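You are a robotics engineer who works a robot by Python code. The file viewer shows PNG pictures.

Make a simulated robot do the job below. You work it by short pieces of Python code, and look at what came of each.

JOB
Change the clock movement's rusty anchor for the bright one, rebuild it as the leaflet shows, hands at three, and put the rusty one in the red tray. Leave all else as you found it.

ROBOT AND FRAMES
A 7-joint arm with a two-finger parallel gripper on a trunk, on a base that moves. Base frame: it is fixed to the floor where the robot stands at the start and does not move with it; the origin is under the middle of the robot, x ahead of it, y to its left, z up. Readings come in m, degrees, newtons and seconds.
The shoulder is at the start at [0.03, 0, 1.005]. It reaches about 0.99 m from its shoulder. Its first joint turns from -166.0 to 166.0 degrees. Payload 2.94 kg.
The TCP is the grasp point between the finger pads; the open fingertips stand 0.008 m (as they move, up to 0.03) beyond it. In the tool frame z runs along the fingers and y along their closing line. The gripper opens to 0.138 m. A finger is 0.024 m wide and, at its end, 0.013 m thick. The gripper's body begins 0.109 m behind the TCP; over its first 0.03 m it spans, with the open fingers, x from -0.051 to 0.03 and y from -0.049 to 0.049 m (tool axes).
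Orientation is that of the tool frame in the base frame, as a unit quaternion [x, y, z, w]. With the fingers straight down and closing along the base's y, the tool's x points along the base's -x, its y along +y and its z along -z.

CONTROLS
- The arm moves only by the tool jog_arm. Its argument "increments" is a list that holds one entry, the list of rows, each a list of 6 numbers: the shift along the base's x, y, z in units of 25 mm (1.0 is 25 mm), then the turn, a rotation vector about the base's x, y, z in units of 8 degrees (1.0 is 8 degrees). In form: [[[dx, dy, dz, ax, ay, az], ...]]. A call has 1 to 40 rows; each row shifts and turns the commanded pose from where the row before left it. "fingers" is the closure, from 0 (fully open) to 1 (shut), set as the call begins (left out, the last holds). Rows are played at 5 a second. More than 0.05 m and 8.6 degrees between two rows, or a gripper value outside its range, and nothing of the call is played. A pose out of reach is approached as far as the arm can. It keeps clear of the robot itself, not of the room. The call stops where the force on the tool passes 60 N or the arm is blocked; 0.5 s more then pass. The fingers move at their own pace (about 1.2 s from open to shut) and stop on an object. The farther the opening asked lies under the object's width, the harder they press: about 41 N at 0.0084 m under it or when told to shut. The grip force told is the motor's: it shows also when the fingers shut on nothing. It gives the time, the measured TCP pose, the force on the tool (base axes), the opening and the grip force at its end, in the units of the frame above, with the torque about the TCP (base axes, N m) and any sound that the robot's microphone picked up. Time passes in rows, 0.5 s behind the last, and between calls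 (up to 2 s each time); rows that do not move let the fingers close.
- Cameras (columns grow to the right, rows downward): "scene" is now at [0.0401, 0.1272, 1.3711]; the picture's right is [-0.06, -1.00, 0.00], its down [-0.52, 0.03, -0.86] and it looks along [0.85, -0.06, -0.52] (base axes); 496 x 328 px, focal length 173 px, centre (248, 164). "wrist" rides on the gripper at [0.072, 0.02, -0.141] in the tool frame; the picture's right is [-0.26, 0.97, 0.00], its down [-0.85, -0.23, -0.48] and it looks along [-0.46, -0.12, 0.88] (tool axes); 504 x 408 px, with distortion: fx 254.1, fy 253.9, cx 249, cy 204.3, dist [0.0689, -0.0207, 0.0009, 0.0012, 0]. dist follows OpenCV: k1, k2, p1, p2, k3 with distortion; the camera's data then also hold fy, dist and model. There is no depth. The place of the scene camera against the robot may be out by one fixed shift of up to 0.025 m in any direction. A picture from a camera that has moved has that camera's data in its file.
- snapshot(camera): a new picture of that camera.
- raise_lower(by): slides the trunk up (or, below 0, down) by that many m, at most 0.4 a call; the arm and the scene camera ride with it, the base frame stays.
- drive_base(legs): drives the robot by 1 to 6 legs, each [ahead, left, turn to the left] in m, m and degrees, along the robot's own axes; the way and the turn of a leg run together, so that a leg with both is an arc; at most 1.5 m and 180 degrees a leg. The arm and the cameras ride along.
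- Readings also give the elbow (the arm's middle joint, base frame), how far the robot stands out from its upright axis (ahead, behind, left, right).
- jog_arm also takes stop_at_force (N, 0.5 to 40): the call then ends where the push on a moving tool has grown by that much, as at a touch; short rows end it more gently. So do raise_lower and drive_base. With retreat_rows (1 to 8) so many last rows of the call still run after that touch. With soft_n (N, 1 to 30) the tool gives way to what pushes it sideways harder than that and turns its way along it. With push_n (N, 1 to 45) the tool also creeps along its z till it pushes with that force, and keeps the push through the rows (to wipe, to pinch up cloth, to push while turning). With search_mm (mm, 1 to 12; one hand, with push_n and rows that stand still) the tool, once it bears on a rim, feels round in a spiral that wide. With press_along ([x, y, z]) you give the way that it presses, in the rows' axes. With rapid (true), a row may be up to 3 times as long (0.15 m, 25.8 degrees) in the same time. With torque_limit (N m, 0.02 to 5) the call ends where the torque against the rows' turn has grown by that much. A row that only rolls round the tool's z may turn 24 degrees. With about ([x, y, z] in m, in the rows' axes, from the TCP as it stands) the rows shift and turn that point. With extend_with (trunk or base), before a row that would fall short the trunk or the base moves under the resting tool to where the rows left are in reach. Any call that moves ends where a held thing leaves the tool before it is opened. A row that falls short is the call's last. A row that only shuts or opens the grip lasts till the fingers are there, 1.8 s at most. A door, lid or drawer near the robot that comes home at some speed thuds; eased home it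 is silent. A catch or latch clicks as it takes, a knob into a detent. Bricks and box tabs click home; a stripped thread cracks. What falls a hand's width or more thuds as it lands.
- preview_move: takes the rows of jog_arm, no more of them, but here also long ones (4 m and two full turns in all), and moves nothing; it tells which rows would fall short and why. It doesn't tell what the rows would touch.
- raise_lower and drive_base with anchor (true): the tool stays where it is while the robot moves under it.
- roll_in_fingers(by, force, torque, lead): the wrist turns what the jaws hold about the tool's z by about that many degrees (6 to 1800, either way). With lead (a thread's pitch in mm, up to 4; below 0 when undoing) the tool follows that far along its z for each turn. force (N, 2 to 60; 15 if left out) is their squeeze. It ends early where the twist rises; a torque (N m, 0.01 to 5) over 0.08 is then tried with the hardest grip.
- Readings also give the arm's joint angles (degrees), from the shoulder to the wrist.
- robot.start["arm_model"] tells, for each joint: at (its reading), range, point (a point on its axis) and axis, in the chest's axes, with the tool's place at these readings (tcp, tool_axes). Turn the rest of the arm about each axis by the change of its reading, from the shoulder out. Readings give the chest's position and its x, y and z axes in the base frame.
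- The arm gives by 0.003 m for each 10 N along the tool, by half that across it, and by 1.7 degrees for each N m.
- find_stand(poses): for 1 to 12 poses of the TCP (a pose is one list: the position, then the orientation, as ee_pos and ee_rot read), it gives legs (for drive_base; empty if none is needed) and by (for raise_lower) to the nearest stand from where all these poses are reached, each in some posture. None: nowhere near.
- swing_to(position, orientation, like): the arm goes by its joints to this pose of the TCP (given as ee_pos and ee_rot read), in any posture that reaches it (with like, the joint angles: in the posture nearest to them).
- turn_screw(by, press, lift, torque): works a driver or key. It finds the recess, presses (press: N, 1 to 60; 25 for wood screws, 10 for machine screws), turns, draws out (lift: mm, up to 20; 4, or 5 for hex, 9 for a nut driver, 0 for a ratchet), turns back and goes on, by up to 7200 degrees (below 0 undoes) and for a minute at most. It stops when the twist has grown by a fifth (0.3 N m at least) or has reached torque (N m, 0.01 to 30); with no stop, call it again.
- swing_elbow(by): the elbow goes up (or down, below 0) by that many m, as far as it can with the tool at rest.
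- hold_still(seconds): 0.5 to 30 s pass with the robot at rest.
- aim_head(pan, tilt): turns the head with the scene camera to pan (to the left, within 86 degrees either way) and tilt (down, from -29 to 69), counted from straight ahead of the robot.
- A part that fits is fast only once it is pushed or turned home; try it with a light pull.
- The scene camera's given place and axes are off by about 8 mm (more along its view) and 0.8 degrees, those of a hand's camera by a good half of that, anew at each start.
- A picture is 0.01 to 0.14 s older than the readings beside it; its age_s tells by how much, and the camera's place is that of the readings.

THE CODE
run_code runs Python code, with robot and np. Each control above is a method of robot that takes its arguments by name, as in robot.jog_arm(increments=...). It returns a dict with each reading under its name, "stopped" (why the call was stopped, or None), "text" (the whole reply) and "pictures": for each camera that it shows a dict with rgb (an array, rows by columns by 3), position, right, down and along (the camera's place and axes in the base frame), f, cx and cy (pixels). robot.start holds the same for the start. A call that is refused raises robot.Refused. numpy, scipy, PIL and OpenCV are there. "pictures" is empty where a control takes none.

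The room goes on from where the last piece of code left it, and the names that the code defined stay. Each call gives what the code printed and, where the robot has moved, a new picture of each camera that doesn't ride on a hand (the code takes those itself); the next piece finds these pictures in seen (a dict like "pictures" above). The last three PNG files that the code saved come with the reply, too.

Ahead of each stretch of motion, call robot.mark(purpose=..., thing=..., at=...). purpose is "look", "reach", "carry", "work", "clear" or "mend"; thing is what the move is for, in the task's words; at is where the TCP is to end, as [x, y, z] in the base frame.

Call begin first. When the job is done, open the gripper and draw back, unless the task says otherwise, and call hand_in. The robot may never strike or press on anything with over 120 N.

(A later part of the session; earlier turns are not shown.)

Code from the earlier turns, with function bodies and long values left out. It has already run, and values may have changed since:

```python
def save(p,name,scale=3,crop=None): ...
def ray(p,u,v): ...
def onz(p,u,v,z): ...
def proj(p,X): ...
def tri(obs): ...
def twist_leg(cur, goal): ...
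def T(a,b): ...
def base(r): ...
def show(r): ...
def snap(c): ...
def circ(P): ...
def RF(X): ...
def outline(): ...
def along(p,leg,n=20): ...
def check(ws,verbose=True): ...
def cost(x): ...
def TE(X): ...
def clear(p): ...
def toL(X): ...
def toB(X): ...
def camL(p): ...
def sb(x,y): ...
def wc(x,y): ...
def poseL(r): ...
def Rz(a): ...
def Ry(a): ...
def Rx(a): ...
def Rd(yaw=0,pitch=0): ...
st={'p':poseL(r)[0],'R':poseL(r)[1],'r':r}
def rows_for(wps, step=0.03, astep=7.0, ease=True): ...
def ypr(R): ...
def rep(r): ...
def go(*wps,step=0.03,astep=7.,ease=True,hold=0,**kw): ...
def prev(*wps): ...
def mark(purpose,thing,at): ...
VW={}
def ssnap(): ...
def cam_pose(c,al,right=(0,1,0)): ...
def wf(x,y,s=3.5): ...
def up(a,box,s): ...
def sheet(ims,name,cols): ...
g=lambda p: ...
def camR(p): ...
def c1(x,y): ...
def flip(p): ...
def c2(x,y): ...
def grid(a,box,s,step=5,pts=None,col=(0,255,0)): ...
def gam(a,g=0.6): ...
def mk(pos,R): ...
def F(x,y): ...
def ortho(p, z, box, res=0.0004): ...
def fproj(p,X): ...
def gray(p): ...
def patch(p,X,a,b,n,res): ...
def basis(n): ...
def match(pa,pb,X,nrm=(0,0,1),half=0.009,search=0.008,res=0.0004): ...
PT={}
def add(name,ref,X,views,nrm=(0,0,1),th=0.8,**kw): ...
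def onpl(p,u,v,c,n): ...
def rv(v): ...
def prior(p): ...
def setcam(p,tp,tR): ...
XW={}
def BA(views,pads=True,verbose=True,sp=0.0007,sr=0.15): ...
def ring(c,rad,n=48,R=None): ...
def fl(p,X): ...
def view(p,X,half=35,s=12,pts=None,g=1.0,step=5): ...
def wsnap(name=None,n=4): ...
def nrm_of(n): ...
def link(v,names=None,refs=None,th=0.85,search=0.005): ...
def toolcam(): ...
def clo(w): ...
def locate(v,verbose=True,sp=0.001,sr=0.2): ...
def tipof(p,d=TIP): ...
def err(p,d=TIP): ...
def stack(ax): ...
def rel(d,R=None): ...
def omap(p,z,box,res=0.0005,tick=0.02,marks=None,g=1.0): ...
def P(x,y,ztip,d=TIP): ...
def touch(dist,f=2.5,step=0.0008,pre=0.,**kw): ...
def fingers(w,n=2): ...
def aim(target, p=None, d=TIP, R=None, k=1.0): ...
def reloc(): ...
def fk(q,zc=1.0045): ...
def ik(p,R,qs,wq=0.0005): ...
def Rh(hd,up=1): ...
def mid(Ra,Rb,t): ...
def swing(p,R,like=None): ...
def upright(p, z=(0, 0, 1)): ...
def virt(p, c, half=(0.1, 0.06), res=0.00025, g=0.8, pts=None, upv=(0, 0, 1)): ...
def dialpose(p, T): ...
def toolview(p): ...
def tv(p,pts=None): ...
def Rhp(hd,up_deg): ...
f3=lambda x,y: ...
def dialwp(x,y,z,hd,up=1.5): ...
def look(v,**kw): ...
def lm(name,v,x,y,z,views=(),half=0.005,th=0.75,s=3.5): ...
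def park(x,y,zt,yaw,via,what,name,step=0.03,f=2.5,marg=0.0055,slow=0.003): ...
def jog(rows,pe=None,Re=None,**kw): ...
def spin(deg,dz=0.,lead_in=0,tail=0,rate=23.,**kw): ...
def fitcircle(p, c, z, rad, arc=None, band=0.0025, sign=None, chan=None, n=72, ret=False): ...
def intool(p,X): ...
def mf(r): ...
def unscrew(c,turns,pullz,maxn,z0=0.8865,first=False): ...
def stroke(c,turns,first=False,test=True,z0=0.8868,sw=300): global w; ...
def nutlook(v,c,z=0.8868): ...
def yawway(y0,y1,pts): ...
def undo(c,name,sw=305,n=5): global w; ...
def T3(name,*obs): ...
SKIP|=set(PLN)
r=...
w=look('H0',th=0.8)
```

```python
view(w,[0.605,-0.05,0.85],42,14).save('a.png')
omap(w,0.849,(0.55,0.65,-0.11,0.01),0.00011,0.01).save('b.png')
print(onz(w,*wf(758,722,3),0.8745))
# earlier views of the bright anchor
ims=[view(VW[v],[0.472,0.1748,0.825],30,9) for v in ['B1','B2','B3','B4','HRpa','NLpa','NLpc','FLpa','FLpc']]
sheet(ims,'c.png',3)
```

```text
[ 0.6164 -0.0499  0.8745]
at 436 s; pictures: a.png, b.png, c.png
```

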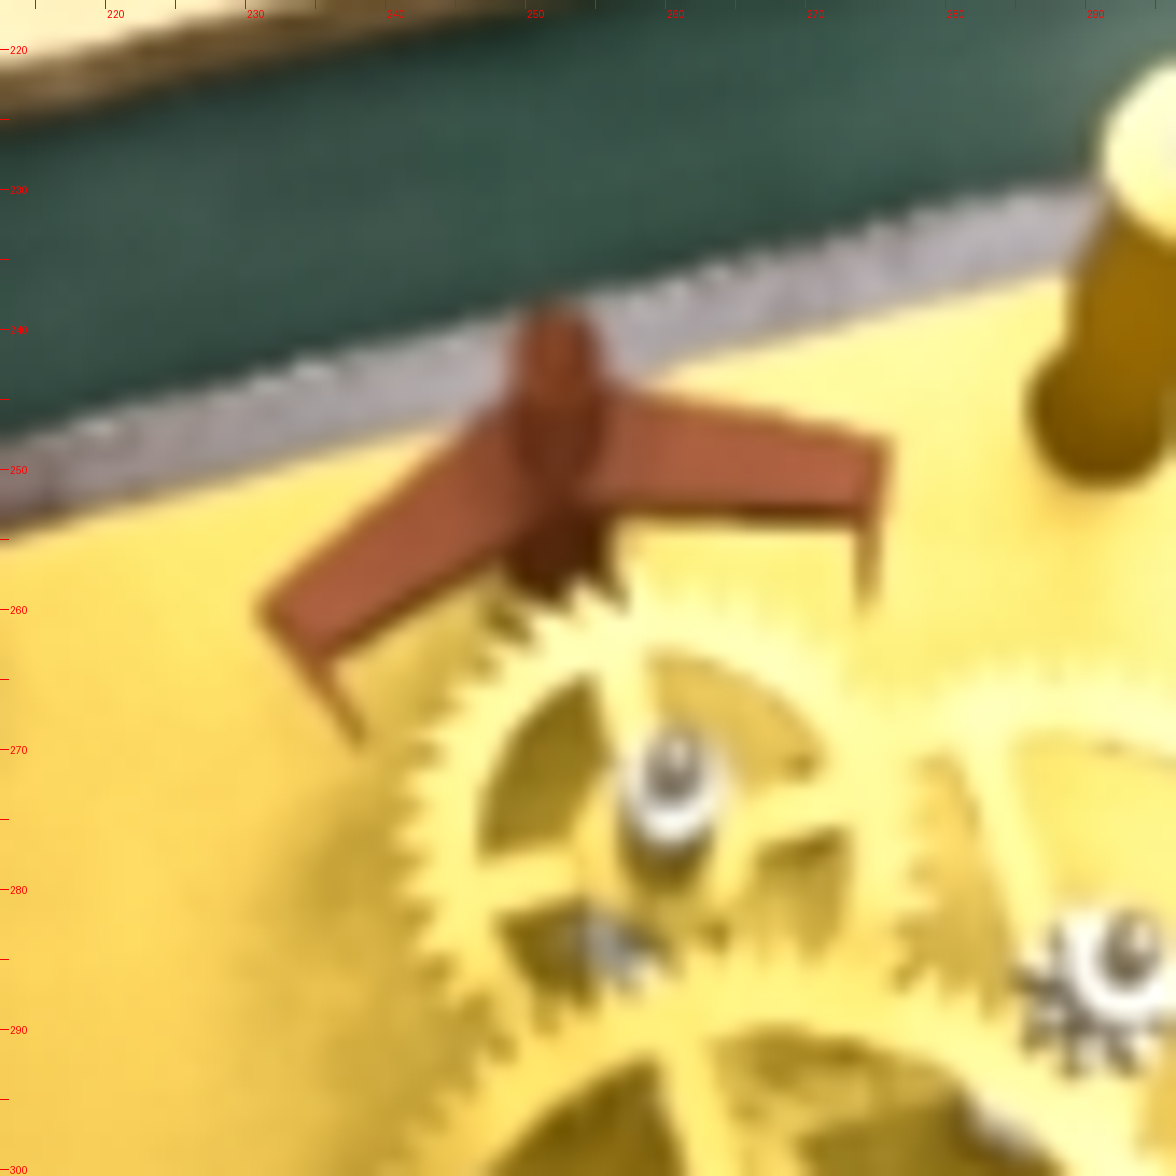

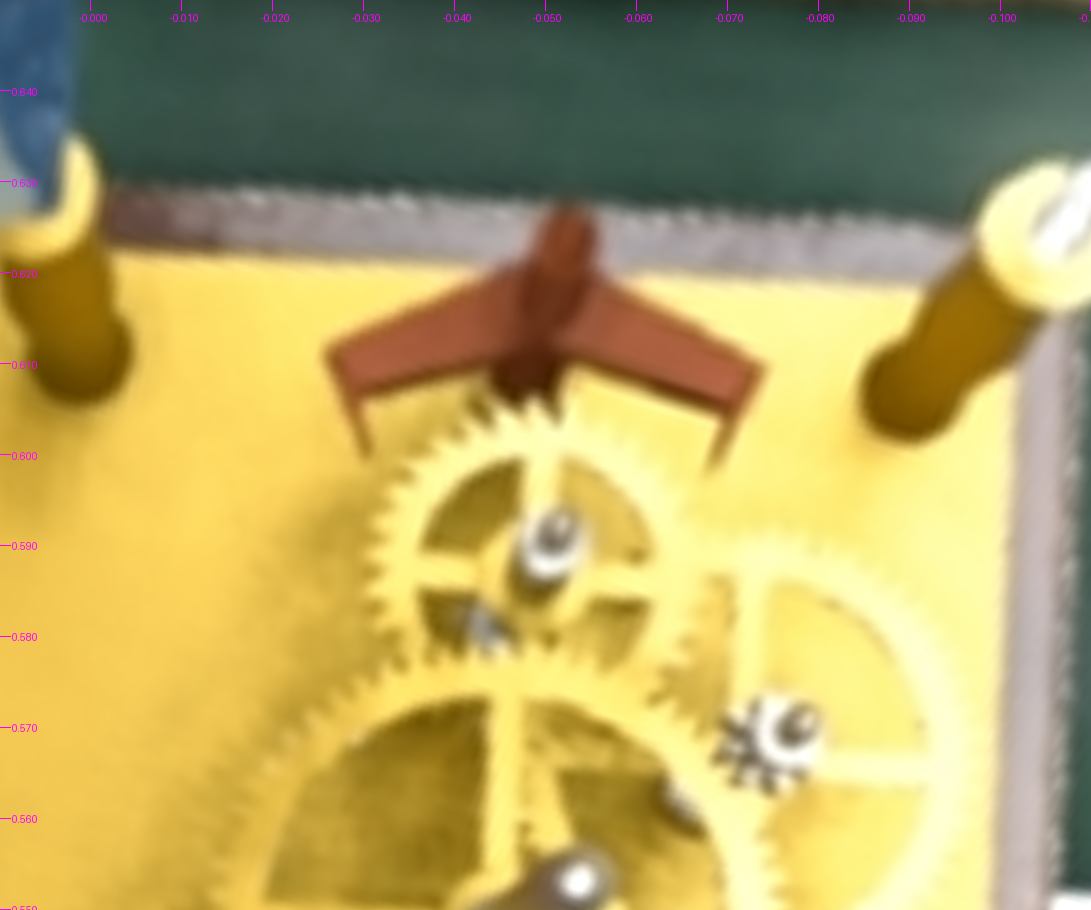

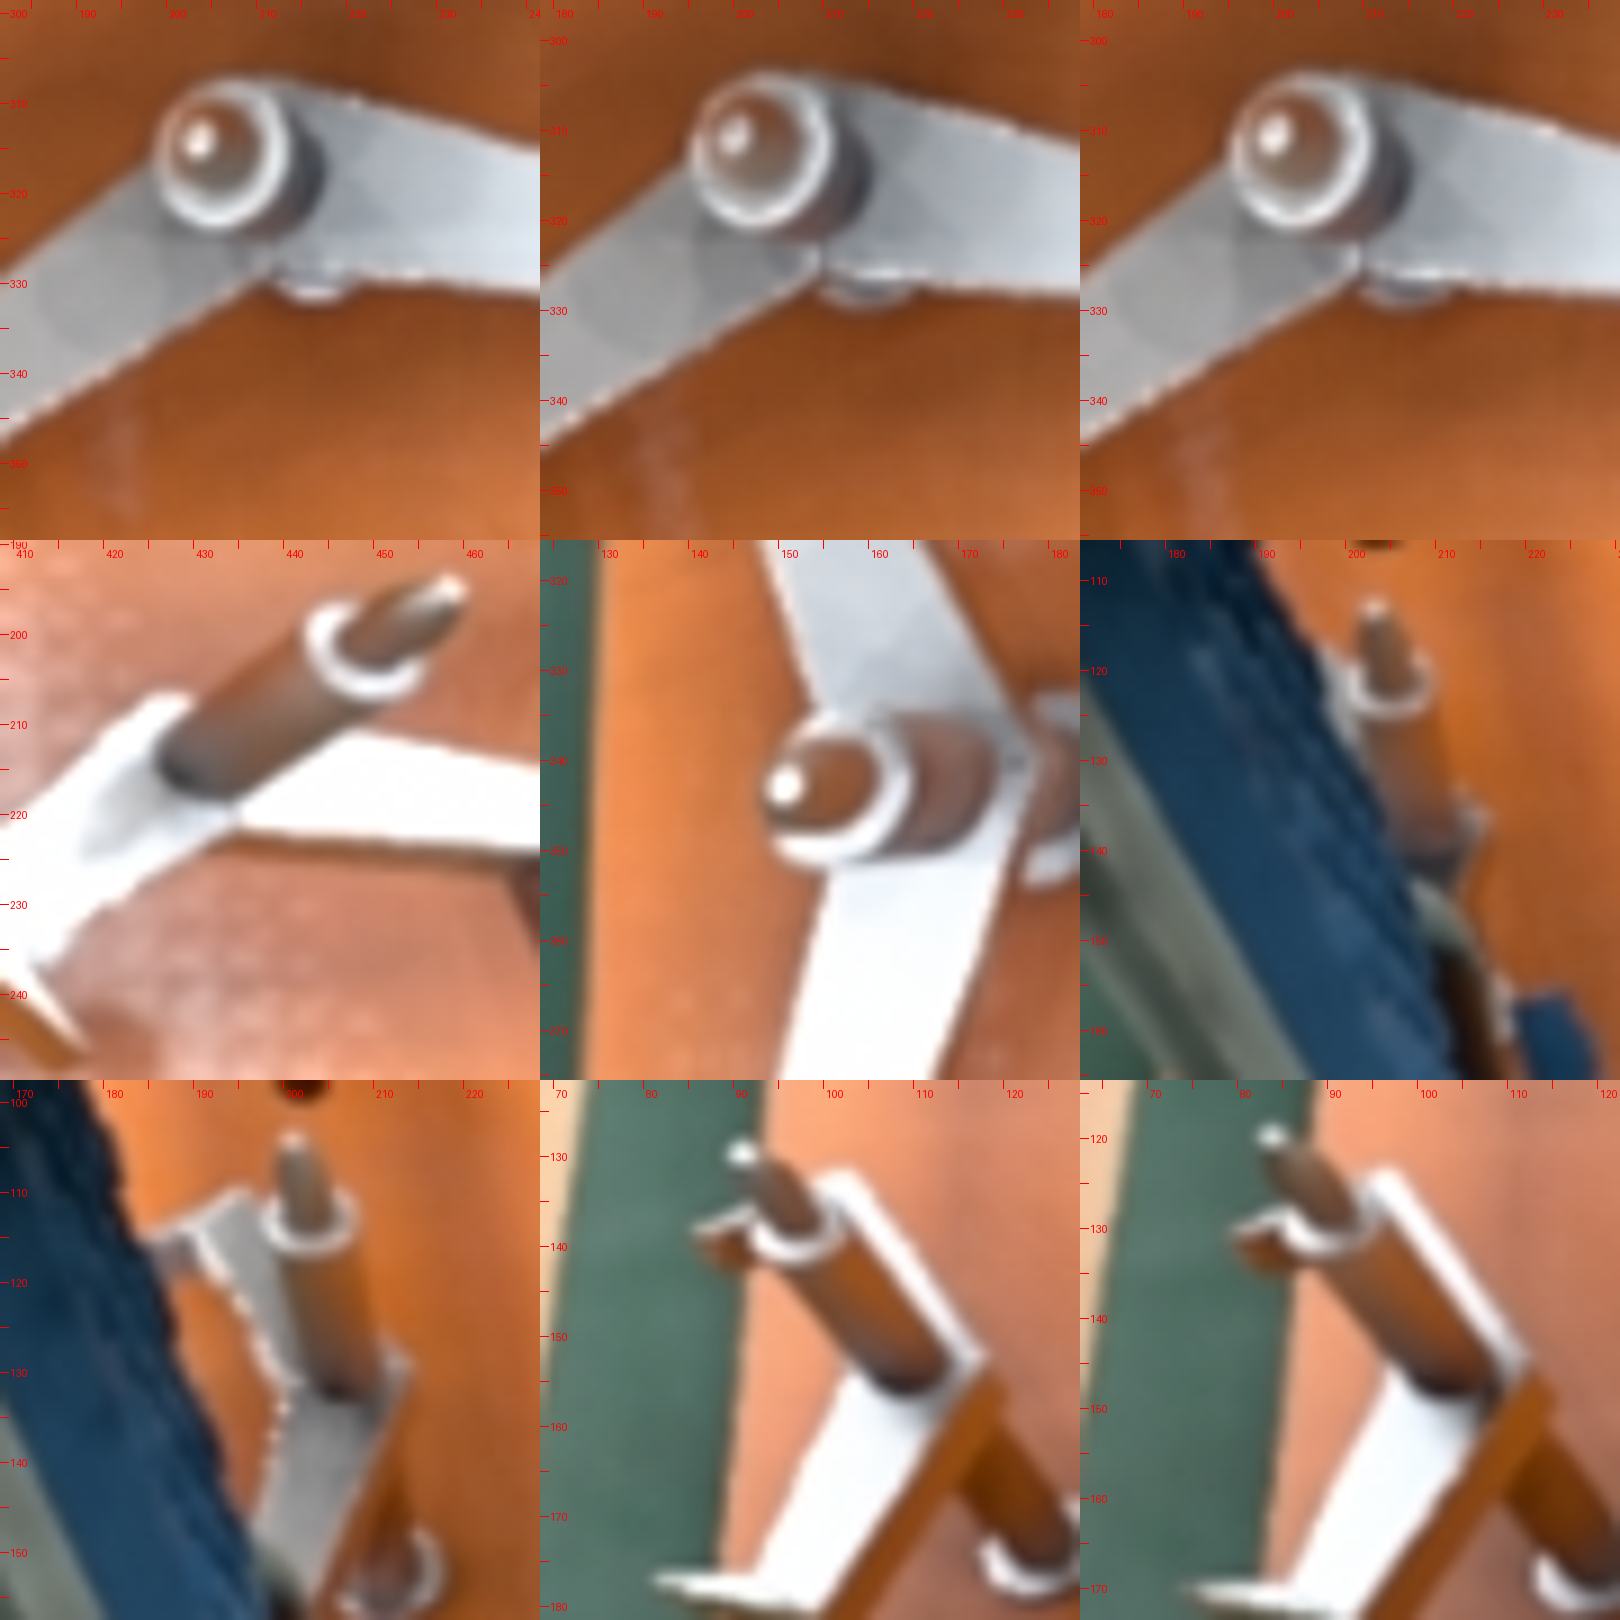

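```python
AN=np.array([0.6168,-0.0500])
RA=Rd(-2.7,0)
mark('reach','rusty anchor',P(*AN,0.854))
r=go((aim([0.613,-0.05,0.905],R=RA,k=0.8),RA),(aim([*AN,0.879],R=RA,k=0.8),RA),step=0.018,hold=1,fingers=clo(0.026))
w=look('H1',th=0.8);save(flip(w),'a.png',3);print(tipof(w))
view(w,[0.61,-0.05,0.855],45,12).save('b.png')
```

```text
t 438.1 p [ 0.6165 -0.0509  0.9061] ypr [-2.67 -0.3  -0.28] F [0.1 0.3 0. ] T [-0.01 -0.03  0.01] w 0.0273 f 0.1 q [15.8, 39.4, 18.3, 71.8, -12.5, 70.9, 5.5] ["joints allow a turn about the tool's z of: [190.0, -200.0]"]
H1 8 pts med 0.26 max 1.81 est [ 0.6164 -0.05    0.9064] est-cmd [-0.82 -1.09 -1.45] [-0.39  0.04 -0.1 ]
[ 0.6164 -0.0502  0.8784]
at 438 s; pictures: scene, a.png, b.png
```

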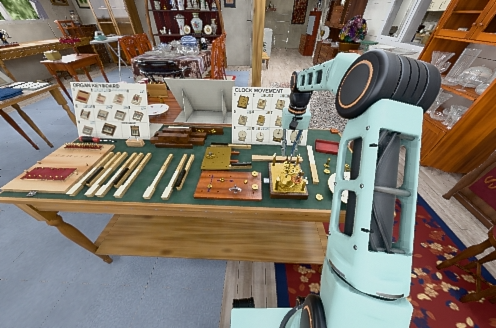

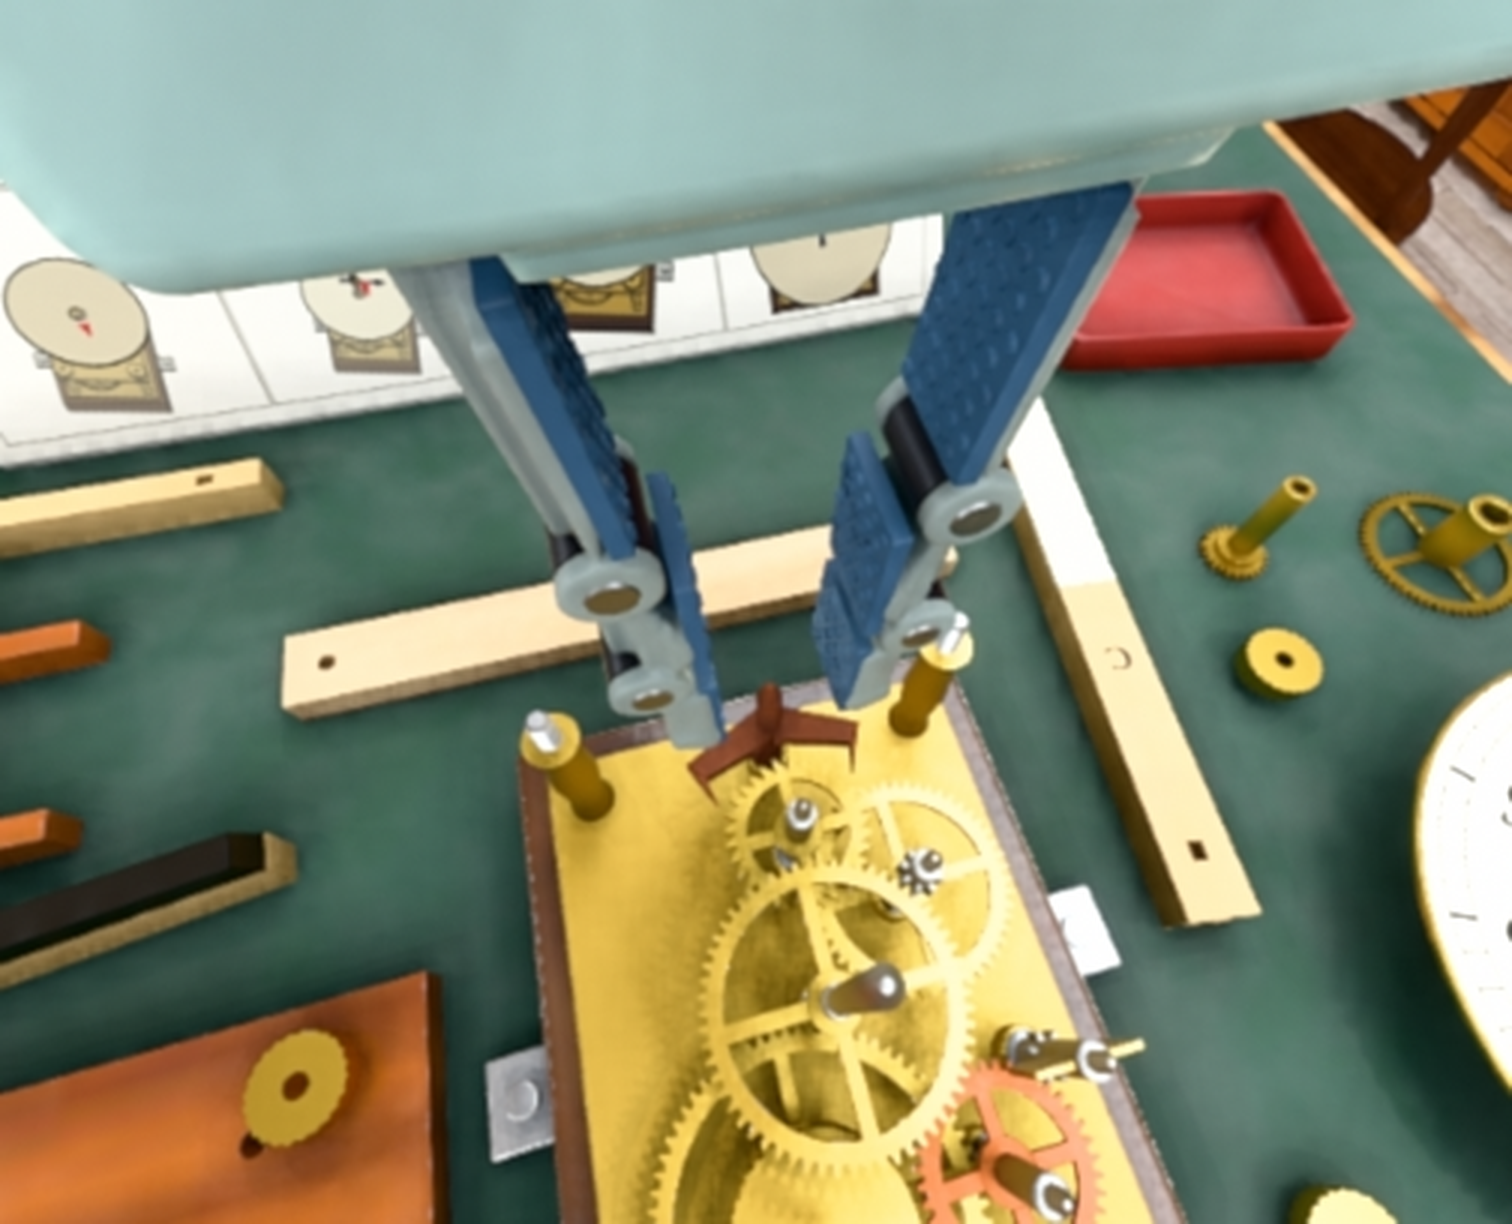

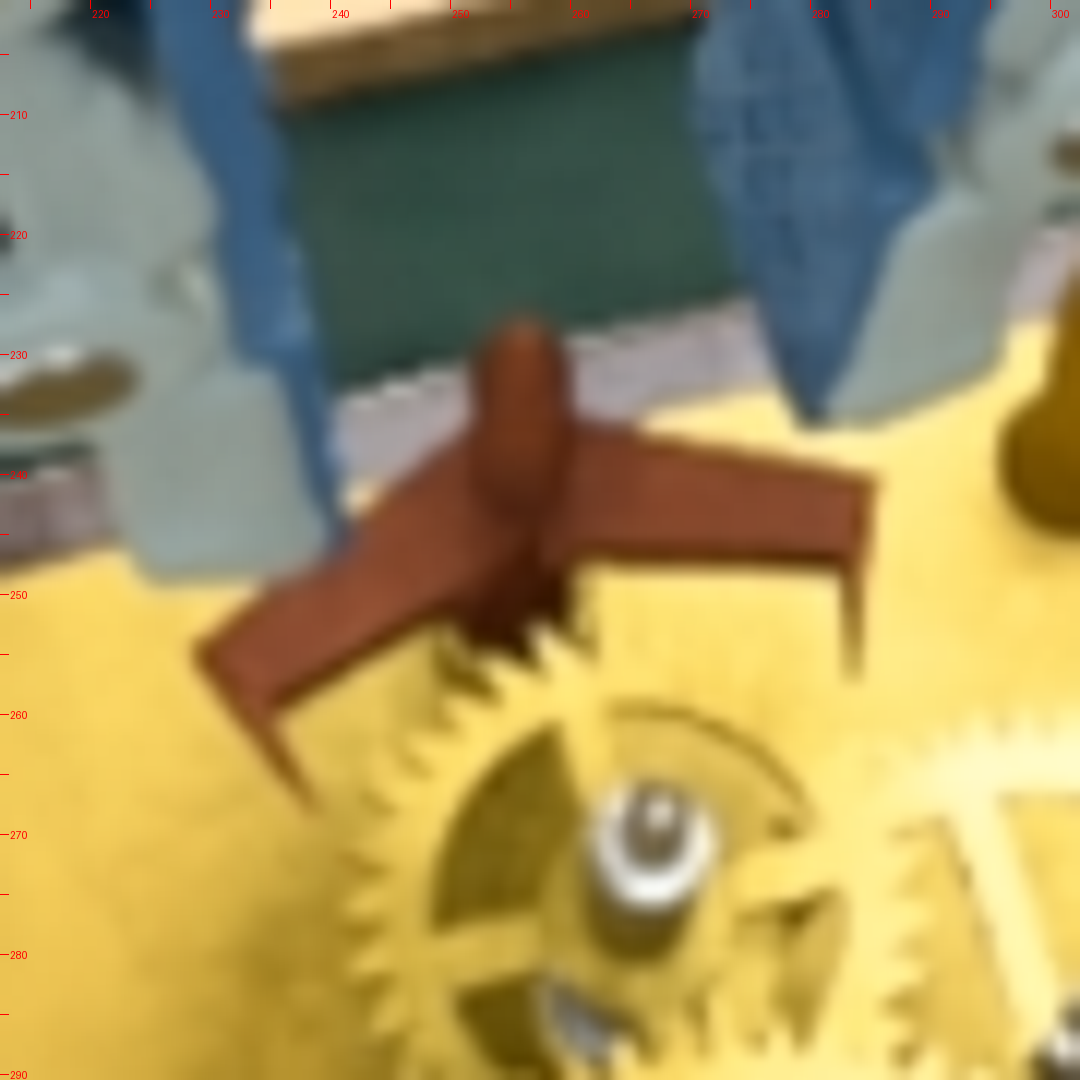

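```python
H0,H1=VW['H0'],VW['H1']
for a,b in [((231.0,260.0),(228.6,255.0)),((276.0,247.8),(285.6,240.4)),((238.5,270.0),(238.8,268.0)),((274.2,260.2),(283.6,257.3))]:
    print(tri([(H0,*F(*a)),(H1,*F(*b))]),onz(H0,*F(*a),0.849),onz(H1,*F(*b),0.849))
print('tip',onz(H1,*F(256.2,228.2),0.8745),onz(H0,*F(252.2,239),0.8745))
for n,x,y,z in [('tE',803,806,0.8745),('t3',933,857,0.8745),('sFL',537,722,0.8845),('sFR',957,622,0.8845),('clipL',520,1098,0.784)]:
    lm(n,'H1',x,y,z,['H0'],half=0.004,th=0.7,s=3)
print(fitcircle(H1,(0.5863,-0.0484),0.867,0.0035,band=0.001,sign=-1,arc=[(80,280)]))
view(H1,[0.61,-0.05,0.855],45,12,pts=[ring([*AN,0.867],0.0033,24),ring([*AN,0.849],0.0033,24),[[*AN,0.8745]],ring([*AN,0.823],0.005,24)]).save('b.png')
```

```text
(array([ 0.6062, -0.0255,  0.8667]), [0.0002, 0.0002]) [ 0.6114 -0.0258  0.849 ] [ 0.6118 -0.0255  0.849 ]
(array([ 0.6098, -0.0742,  0.849 ]), [0.0001, 0.0001]) [ 0.6099 -0.0742  0.849 ] [ 0.6097 -0.0742  0.849 ]
(array([ 0.6017, -0.0307,  0.8392]), [0.0001, 0.0001]) [ 0.5994 -0.0304  0.849 ] [ 0.5992 -0.0305  0.849 ]
(array([ 0.5995, -0.0694,  0.8402]), [0.0007, 0.0007]) [ 0.5981 -0.068   0.849 ] [ 0.5967 -0.0675  0.849 ]
tip [ 0.6174 -0.0503  0.8745] [ 0.6175 -0.0503  0.8745]
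tE ['H1', 'H0'] [ 0.5902 -0.0506  0.8587] 0.0
t3 ['H1', 'H0'] [ 0.5684 -0.0746  0.8672] 0.0001
sFL single [0.6209 0.0047 0.8845]
sFR ['H1', 'H0'] [ 0.6183 -0.1005  0.8793] 0.0
clipL ['H1', 'H0'] [0.5525 0.0427 0.7915] 0.0002
(array([ 0.5866, -0.0488]), np.float64(0.0034864437490534166), 0.08113125330687251)
at 438 s; pictures: b.png
```

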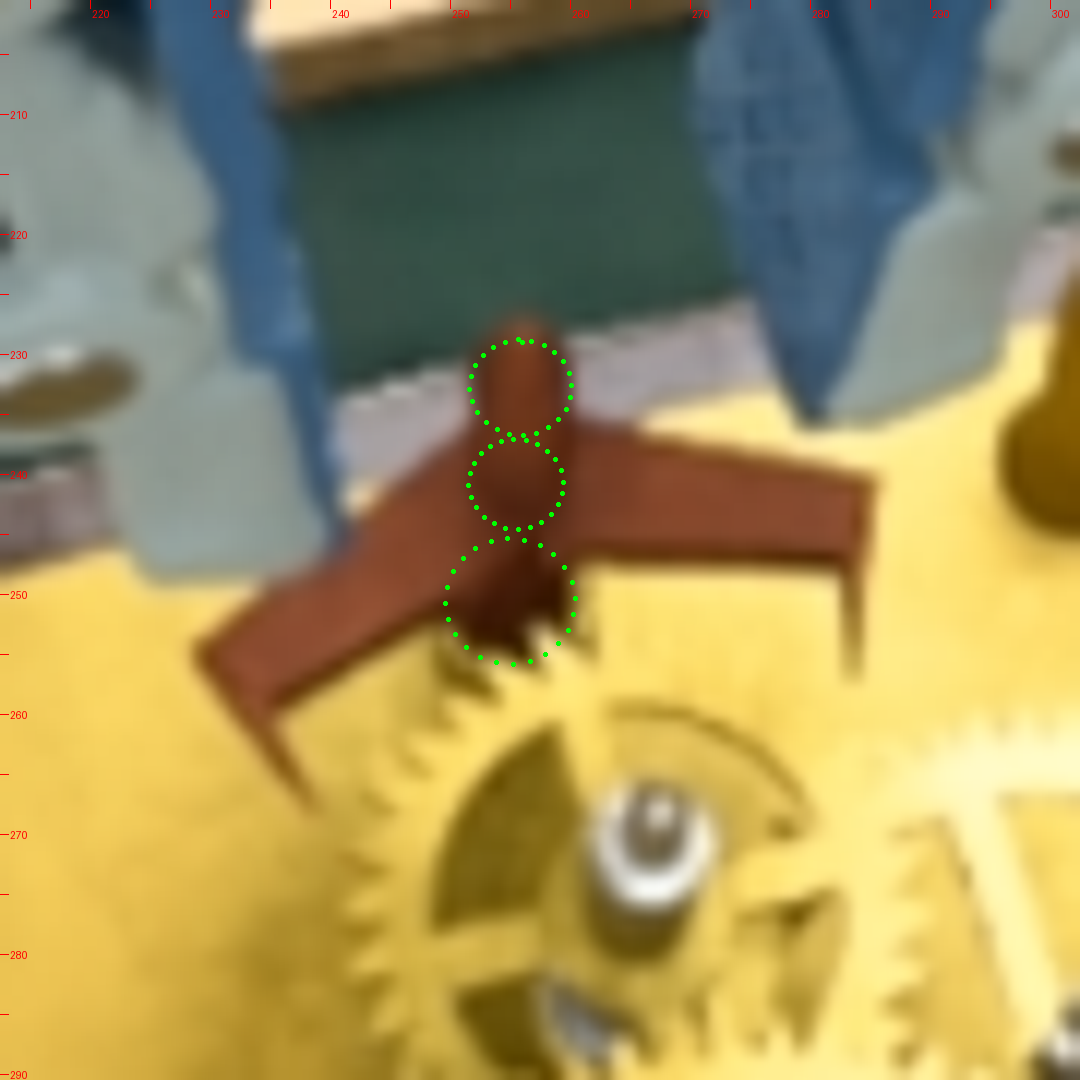

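```python
for n,z in [('tE',0.869),('t3',0.866),('sFL',0.880),('sFR',0.880),('clipL',0.786)]:
    XW[n]=onz(H1,*PT[n]['H1'],z);SKIP.add(n)
r=go((aim([*AN,0.8545]),RA),step=0.006,hold=1,stop_at_force=3,fingers=clo(0.016))
w=look('H2',th=0.8);print(tipof(w),intool(w,[*AN,0.86])*1000)
assert not r['stopped'] and abs(intool(w,[*AN,0.86])[1])<0.001
r=fingers(0.002,3);print(mf(r))
w=look('H3',th=0.8);print(tipof(w));ANCH_GRIP=(st['p'].copy(),st['R'].copy())
mark('carry','rusty anchor',[0.775,-0.32,0.83])
r=go(rel([0,0,0.008]),step=0.002,ease=False,stop_at_force=4,hold=1)
w=look('H4',th=0.8);print(tipof(w))
sheet([view(VW[v],tipof(VW[v]),45,7) for v in ['H2','H3','H4']],'a.png',3)
```

```text
t 439.7 p [ 0.6164 -0.0498  0.882 ] ypr [-2.67 -0.3  -0.28] F [ 0.1 -0.3  0.2] T [ 0.   -0.04  0.  ] w 0.0161 f 0.4 q [15.6, 40.6, 17.9, 73.6, -12.8, 67.8, 5.8] ["joints allow a turn about the tool's z of: [200.0, -200.0]"]
H2 7 pts med 0.28 max 2.38 est [ 0.6169 -0.0497  0.8825] est-cmd [-0.73 -1.01 -1.42] [-0.43  0.03 -0.11]
[ 0.6169 -0.0499  0.8545] [ 0.0873 -0.1117 22.534 ]
t 440.9 p [ 0.6162 -0.0502  0.8826] ypr [-2.67 -0.3  -0.28] F [ 0.3 -0.1 -0.2] T [-0.02  0.01 -0.02] w 0.0072 f 40.9 q [15.6, 40.6, 17.9, 73.6, -12.8, 68.0, 5.8] ['mean force: [-0.27, 0.02, -0.15]', "joints allow a turn about the tool's z of: [200.0, -200.0]"]
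[ 0.227  -0.1476 -0.15  ]
H3 7 pts med 0.33 max 2.22 est [ 0.6169 -0.0498  0.8833] est-cmd [-0.73 -1.06 -0.61] [-0.43  0.01 -0.11]
[ 0.6169 -0.05    0.8553]
t 442.1 p [ 0.617  -0.0494  0.8895] ypr [-2.67 -0.28 -0.17] F [ 0.5 -0.1 -0.7] T [ 0.03  0.02 -0.01] w 0.0072 f 40.7 q [15.6, 40.2, 18.0, 73.0, -12.6, 68.9, 5.7] ["joints allow a turn about the tool's z of: [200.0, -200.0]"]
H4 7 pts med 0.31 max 1.88 est [ 0.6169 -0.0499  0.8907] est-cmd [-0.78 -1.21 -1.29] [-0.42  0.03 -0.13]
[ 0.6168 -0.0501  0.8627]
at 442 s; pictures: scene, a.png
```

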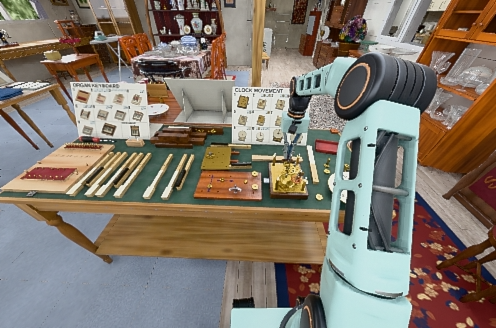

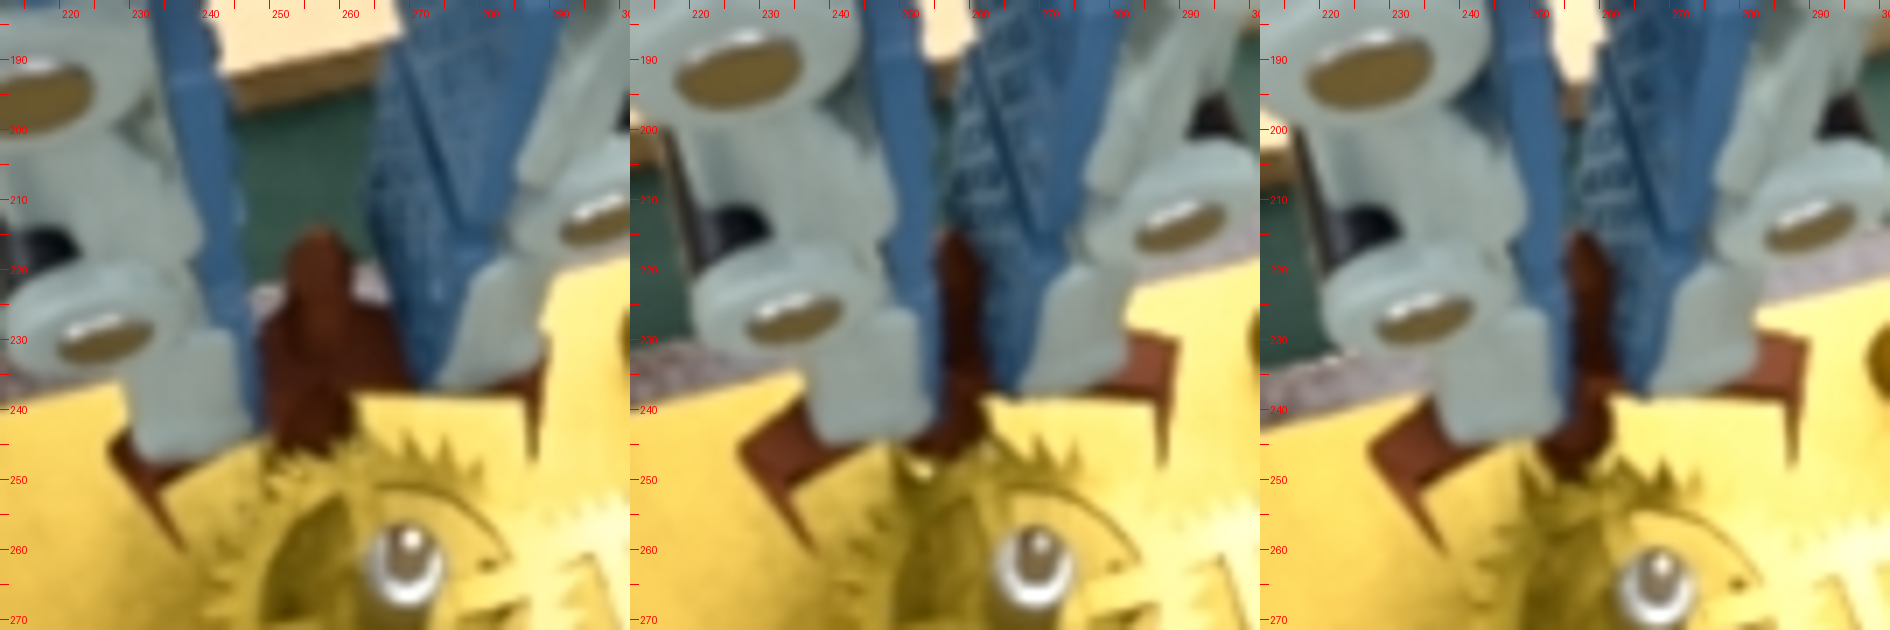

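```python
def T3s(name,*obs,s=3):
    X,e=tri([(VW[v],*wf(x,y,s)) for v,x,y in obs]);print(name,X,max(e));return X
T3s('far-left',('G0',961,284),('H0',993,279),('G6',968,301),('G1',987,211),('G5',983,228))
T3s('far-right',('G0',1168,264),('H0',1211,273),('H1',1282,194),('G1',1207,197))
T3s('near-right',('H0',1266,397),('H1',1352,322))
ims=[omap(VW[v],0.803,(0.70,0.90,-0.45,-0.21),0.0004,0.02) for v in ['G0','H1','CPpc','HWpc']]
sheet(ims,'a.png',2)
```

```text
far-left [ 0.8665 -0.2727  0.7984] 0.0022
far-right [ 0.8268 -0.3901  0.803 ] 0.0018
near-right [ 0.7287 -0.3517  0.8141] 0.0011
at 442 s; pictures: a.png
```

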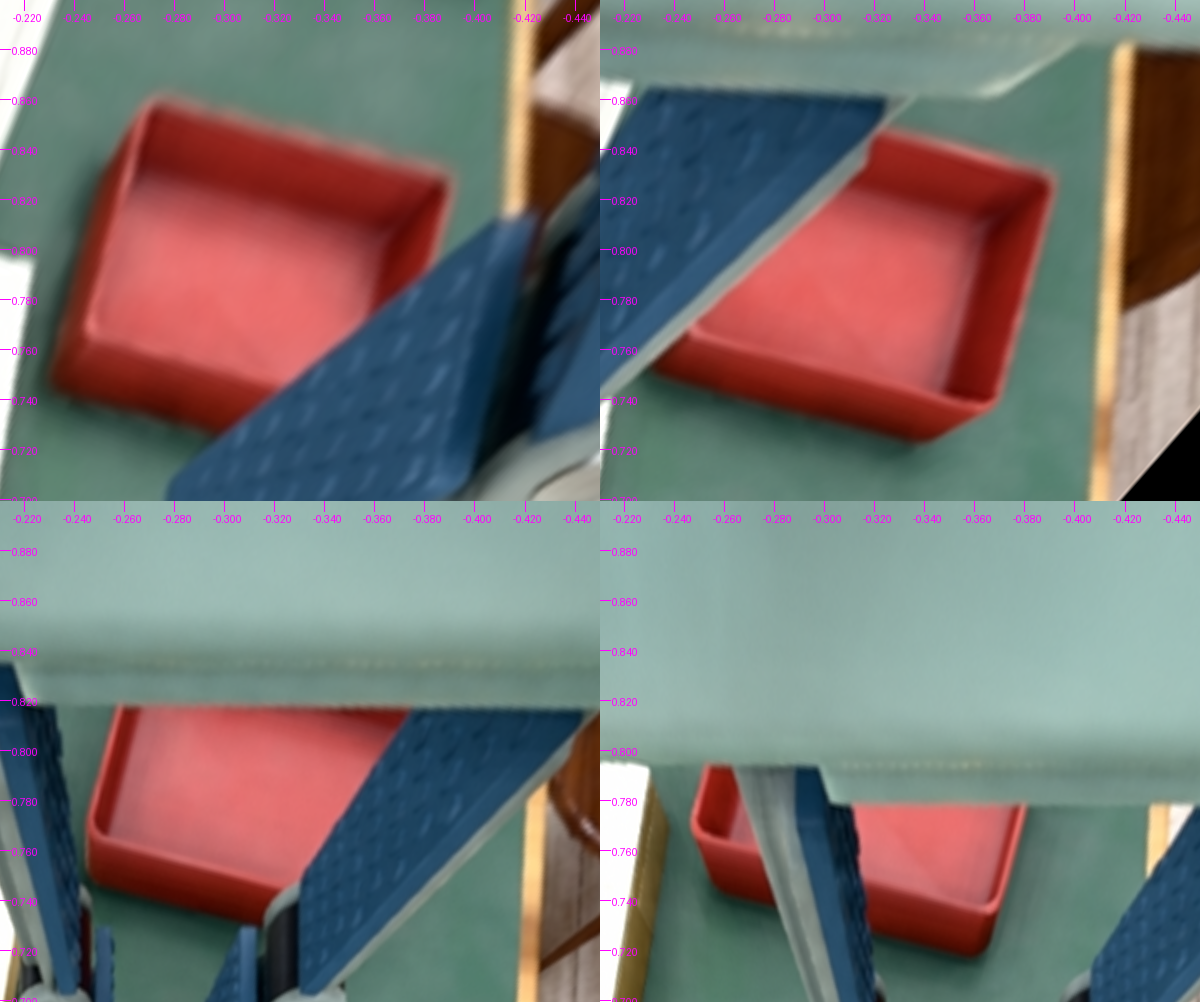

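```python
r=go(rel([0,0,0.012]),step=0.004,ease=False,stop_at_force=3,hold=1)
assert not r['stopped']
w=look('H5',th=0.8);print(tipof(w))
view(w,tipof(w)+[0,0,-0.02],35,15).save('a.png')
TC=np.array([0.797,-0.3185]);hd=-15;u=np.array([np.cos(np.radians(hd)),np.sin(np.radians(hd))])
RT=Rd(hd,45);pT=np.array([*(TC+0.024*u),0.781])-RT[:,2]*0.073;print(pT)
wps=[rel([0,0,0.045]),([0.62,-0.056,0.975],Rd(-3,2)),([0.65,-0.11,0.978],Rd(-6,12)),([0.71,-0.21,0.945],Rd(-11,30)),(pT+[-0.01,0.012,0.055],Rd(hd,43)),(pT+[0,0,0.012],RT)]
prev(*wps,(pT,RT))
```

```text
t 443.2 p [ 0.6174 -0.0505  0.9026] ypr [-2.67 -0.3  -0.28] F [ 0.2 -0.   0. ] T [ 0.02  0.02 -0.01] w 0.0072 f 40.5 q [15.6, 39.6, 18.0, 71.9, -12.3, 70.5, 5.4] ["joints allow a turn about the tool's z of: [190.0, -200.0]"]
H5 8 pts med 0.26 max 1.66 est [ 0.6169 -0.0501  0.9026] est-cmd [-0.73 -1.4  -1.3 ] [-0.43  0.03 -0.09]
[ 0.6169 -0.0503  0.8747]
[ 0.7703 -0.3114  0.8326]
every row is in reach
at 443 s; pictures: scene, a.png
```

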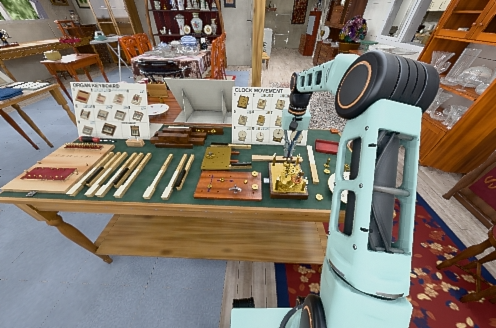

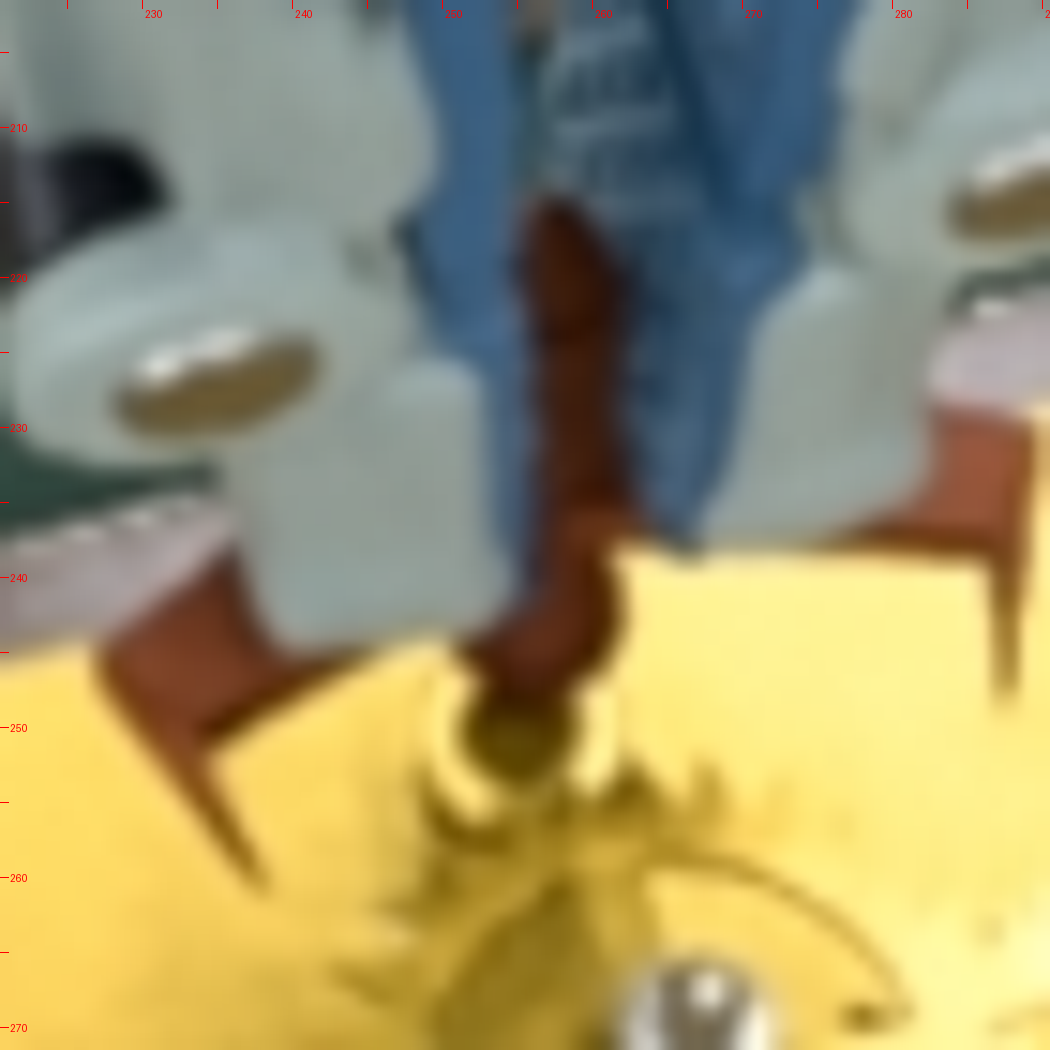

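```python
print('bush',fitcircle(w,AN,0.823,0.0038,band=0.0012,sign=1,arc=[(70,290)]))
r=go(*wps[:-1],(pT+[0,0,0.016],RT),step=0.025,hold=1)
w=look('H6',th=0.8);save(flip(w),'a.png',3);print(tipof(w))
```

```text
bush (array([ 0.6168, -0.0501]), np.float64(0.003797329575816685), 0.0033855701571692725)
t 447.6 p [ 0.7701 -0.314   0.8458] ypr [-15.06  44.74  -0.19] F [ 0.5 -0.2 -0.5] T [0.03 0.04 0.  ] w 0.0072 f 40.5 q [34.9, 52.5, 16.5, 71.6, -12.0, 13.2, -4.3] ["joints allow a turn about the tool's z of: [230.0, -210.0]"]
H6 1 pts med 0.01 max 0.01 est [ 0.7704 -0.3131  0.8469] est-cmd [ 0.1 -1.7 -1.7] [-0.03  0.15 -0.14]
[ 0.7895 -0.3182  0.8271]
at 448 s; pictures: scene, a.png
```

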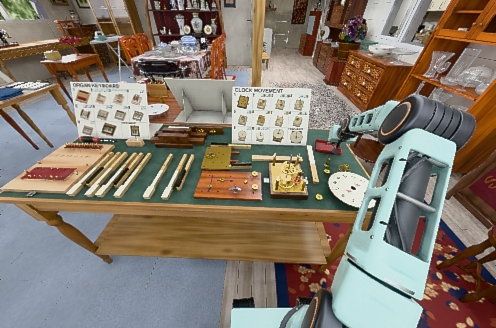

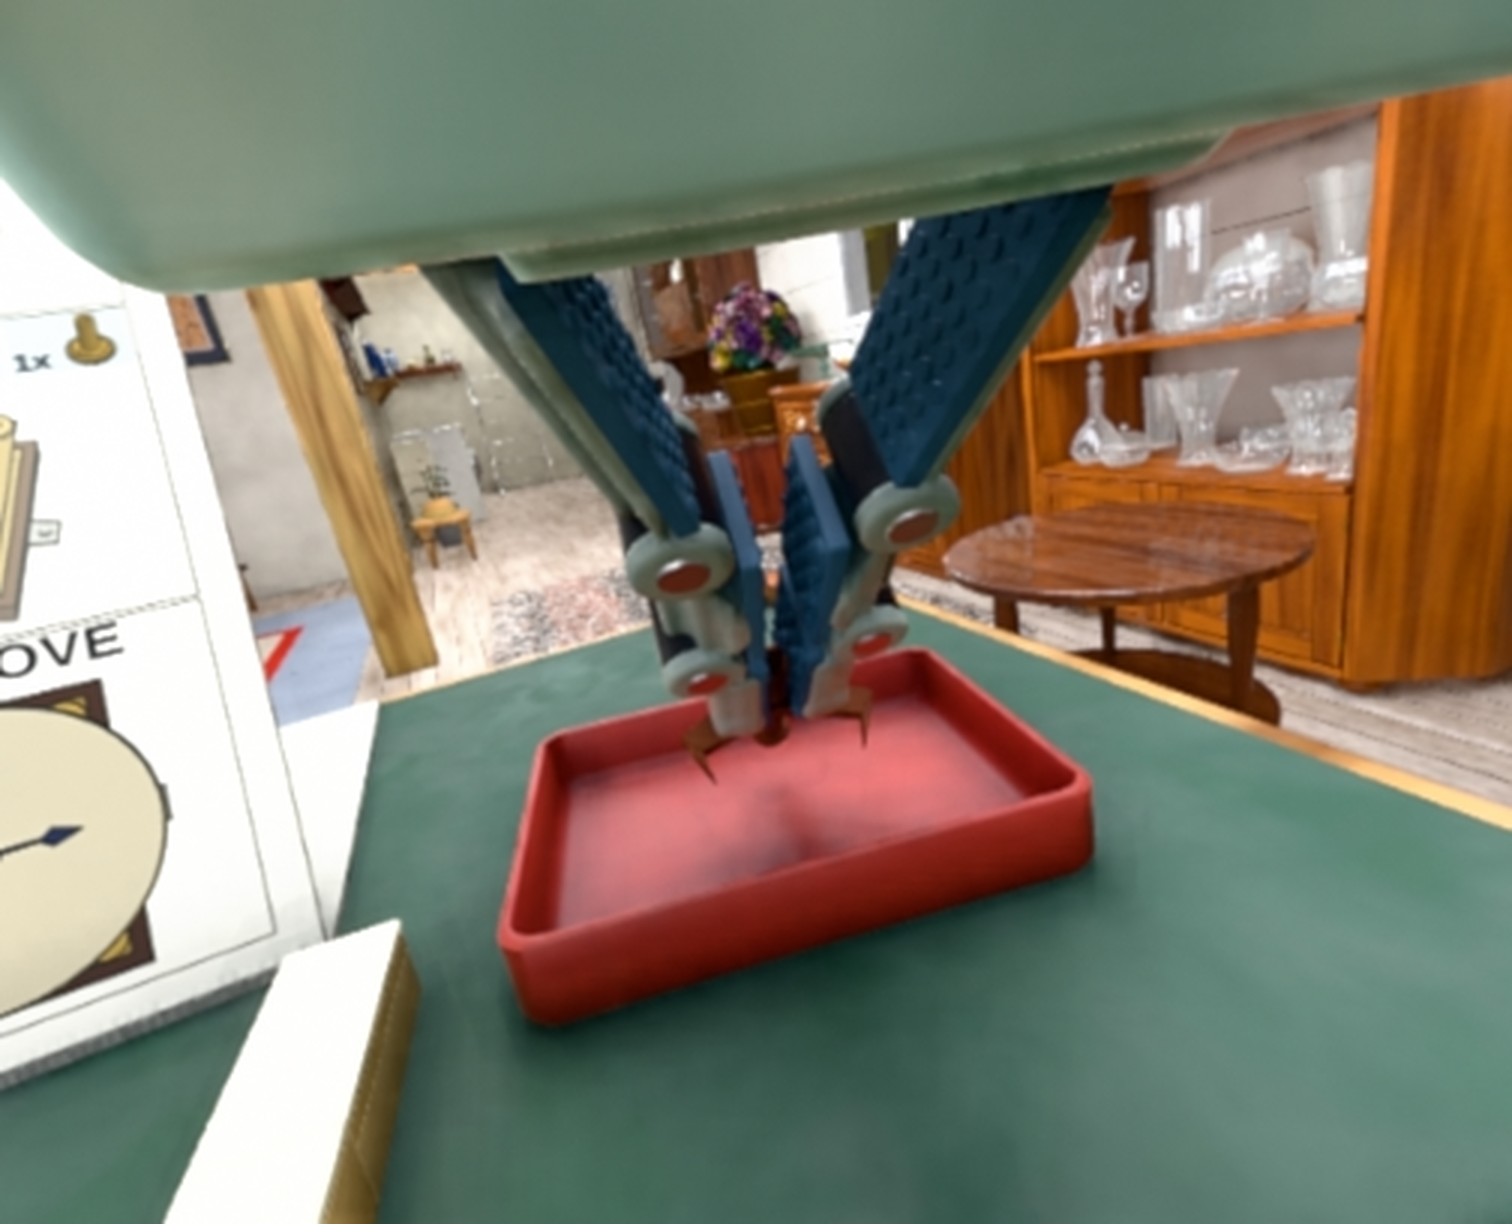

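```python
r=touch(0.022,f=2.0,pre=0.009,step=0.001)
w=look('H7',th=0.8);save(flip(w),'a.png',3);print(tipof(w))
```

```text
t 450.1 p [ 0.7696 -0.3123  0.8342] ypr [-15.06  44.74  -0.19] F [ 0.7 -0.3 -0.4] T [ 0.02 -0.01 -0.02] w 0.0072 f 40.4 q [34.6, 53.6, 16.1, 71.8, -12.1, 11.9, -4.2] ["joints allow a turn about the tool's z of: [240.0, -210.0]", "stopped in row 10: the force on the tool changed by as much as was asked; the commanded pose now lies on the row's line, as far along as the tool got"]
H7 0 pts med 0.00 max 0.00 est [ 0.77   -0.3117  0.8342] est-cmd [-0.31 -0.36  0.  ] [-0.02  0.08 -0.06]
[ 0.7891 -0.3169  0.8144]
at 450 s; pictures: scene, a.png
```

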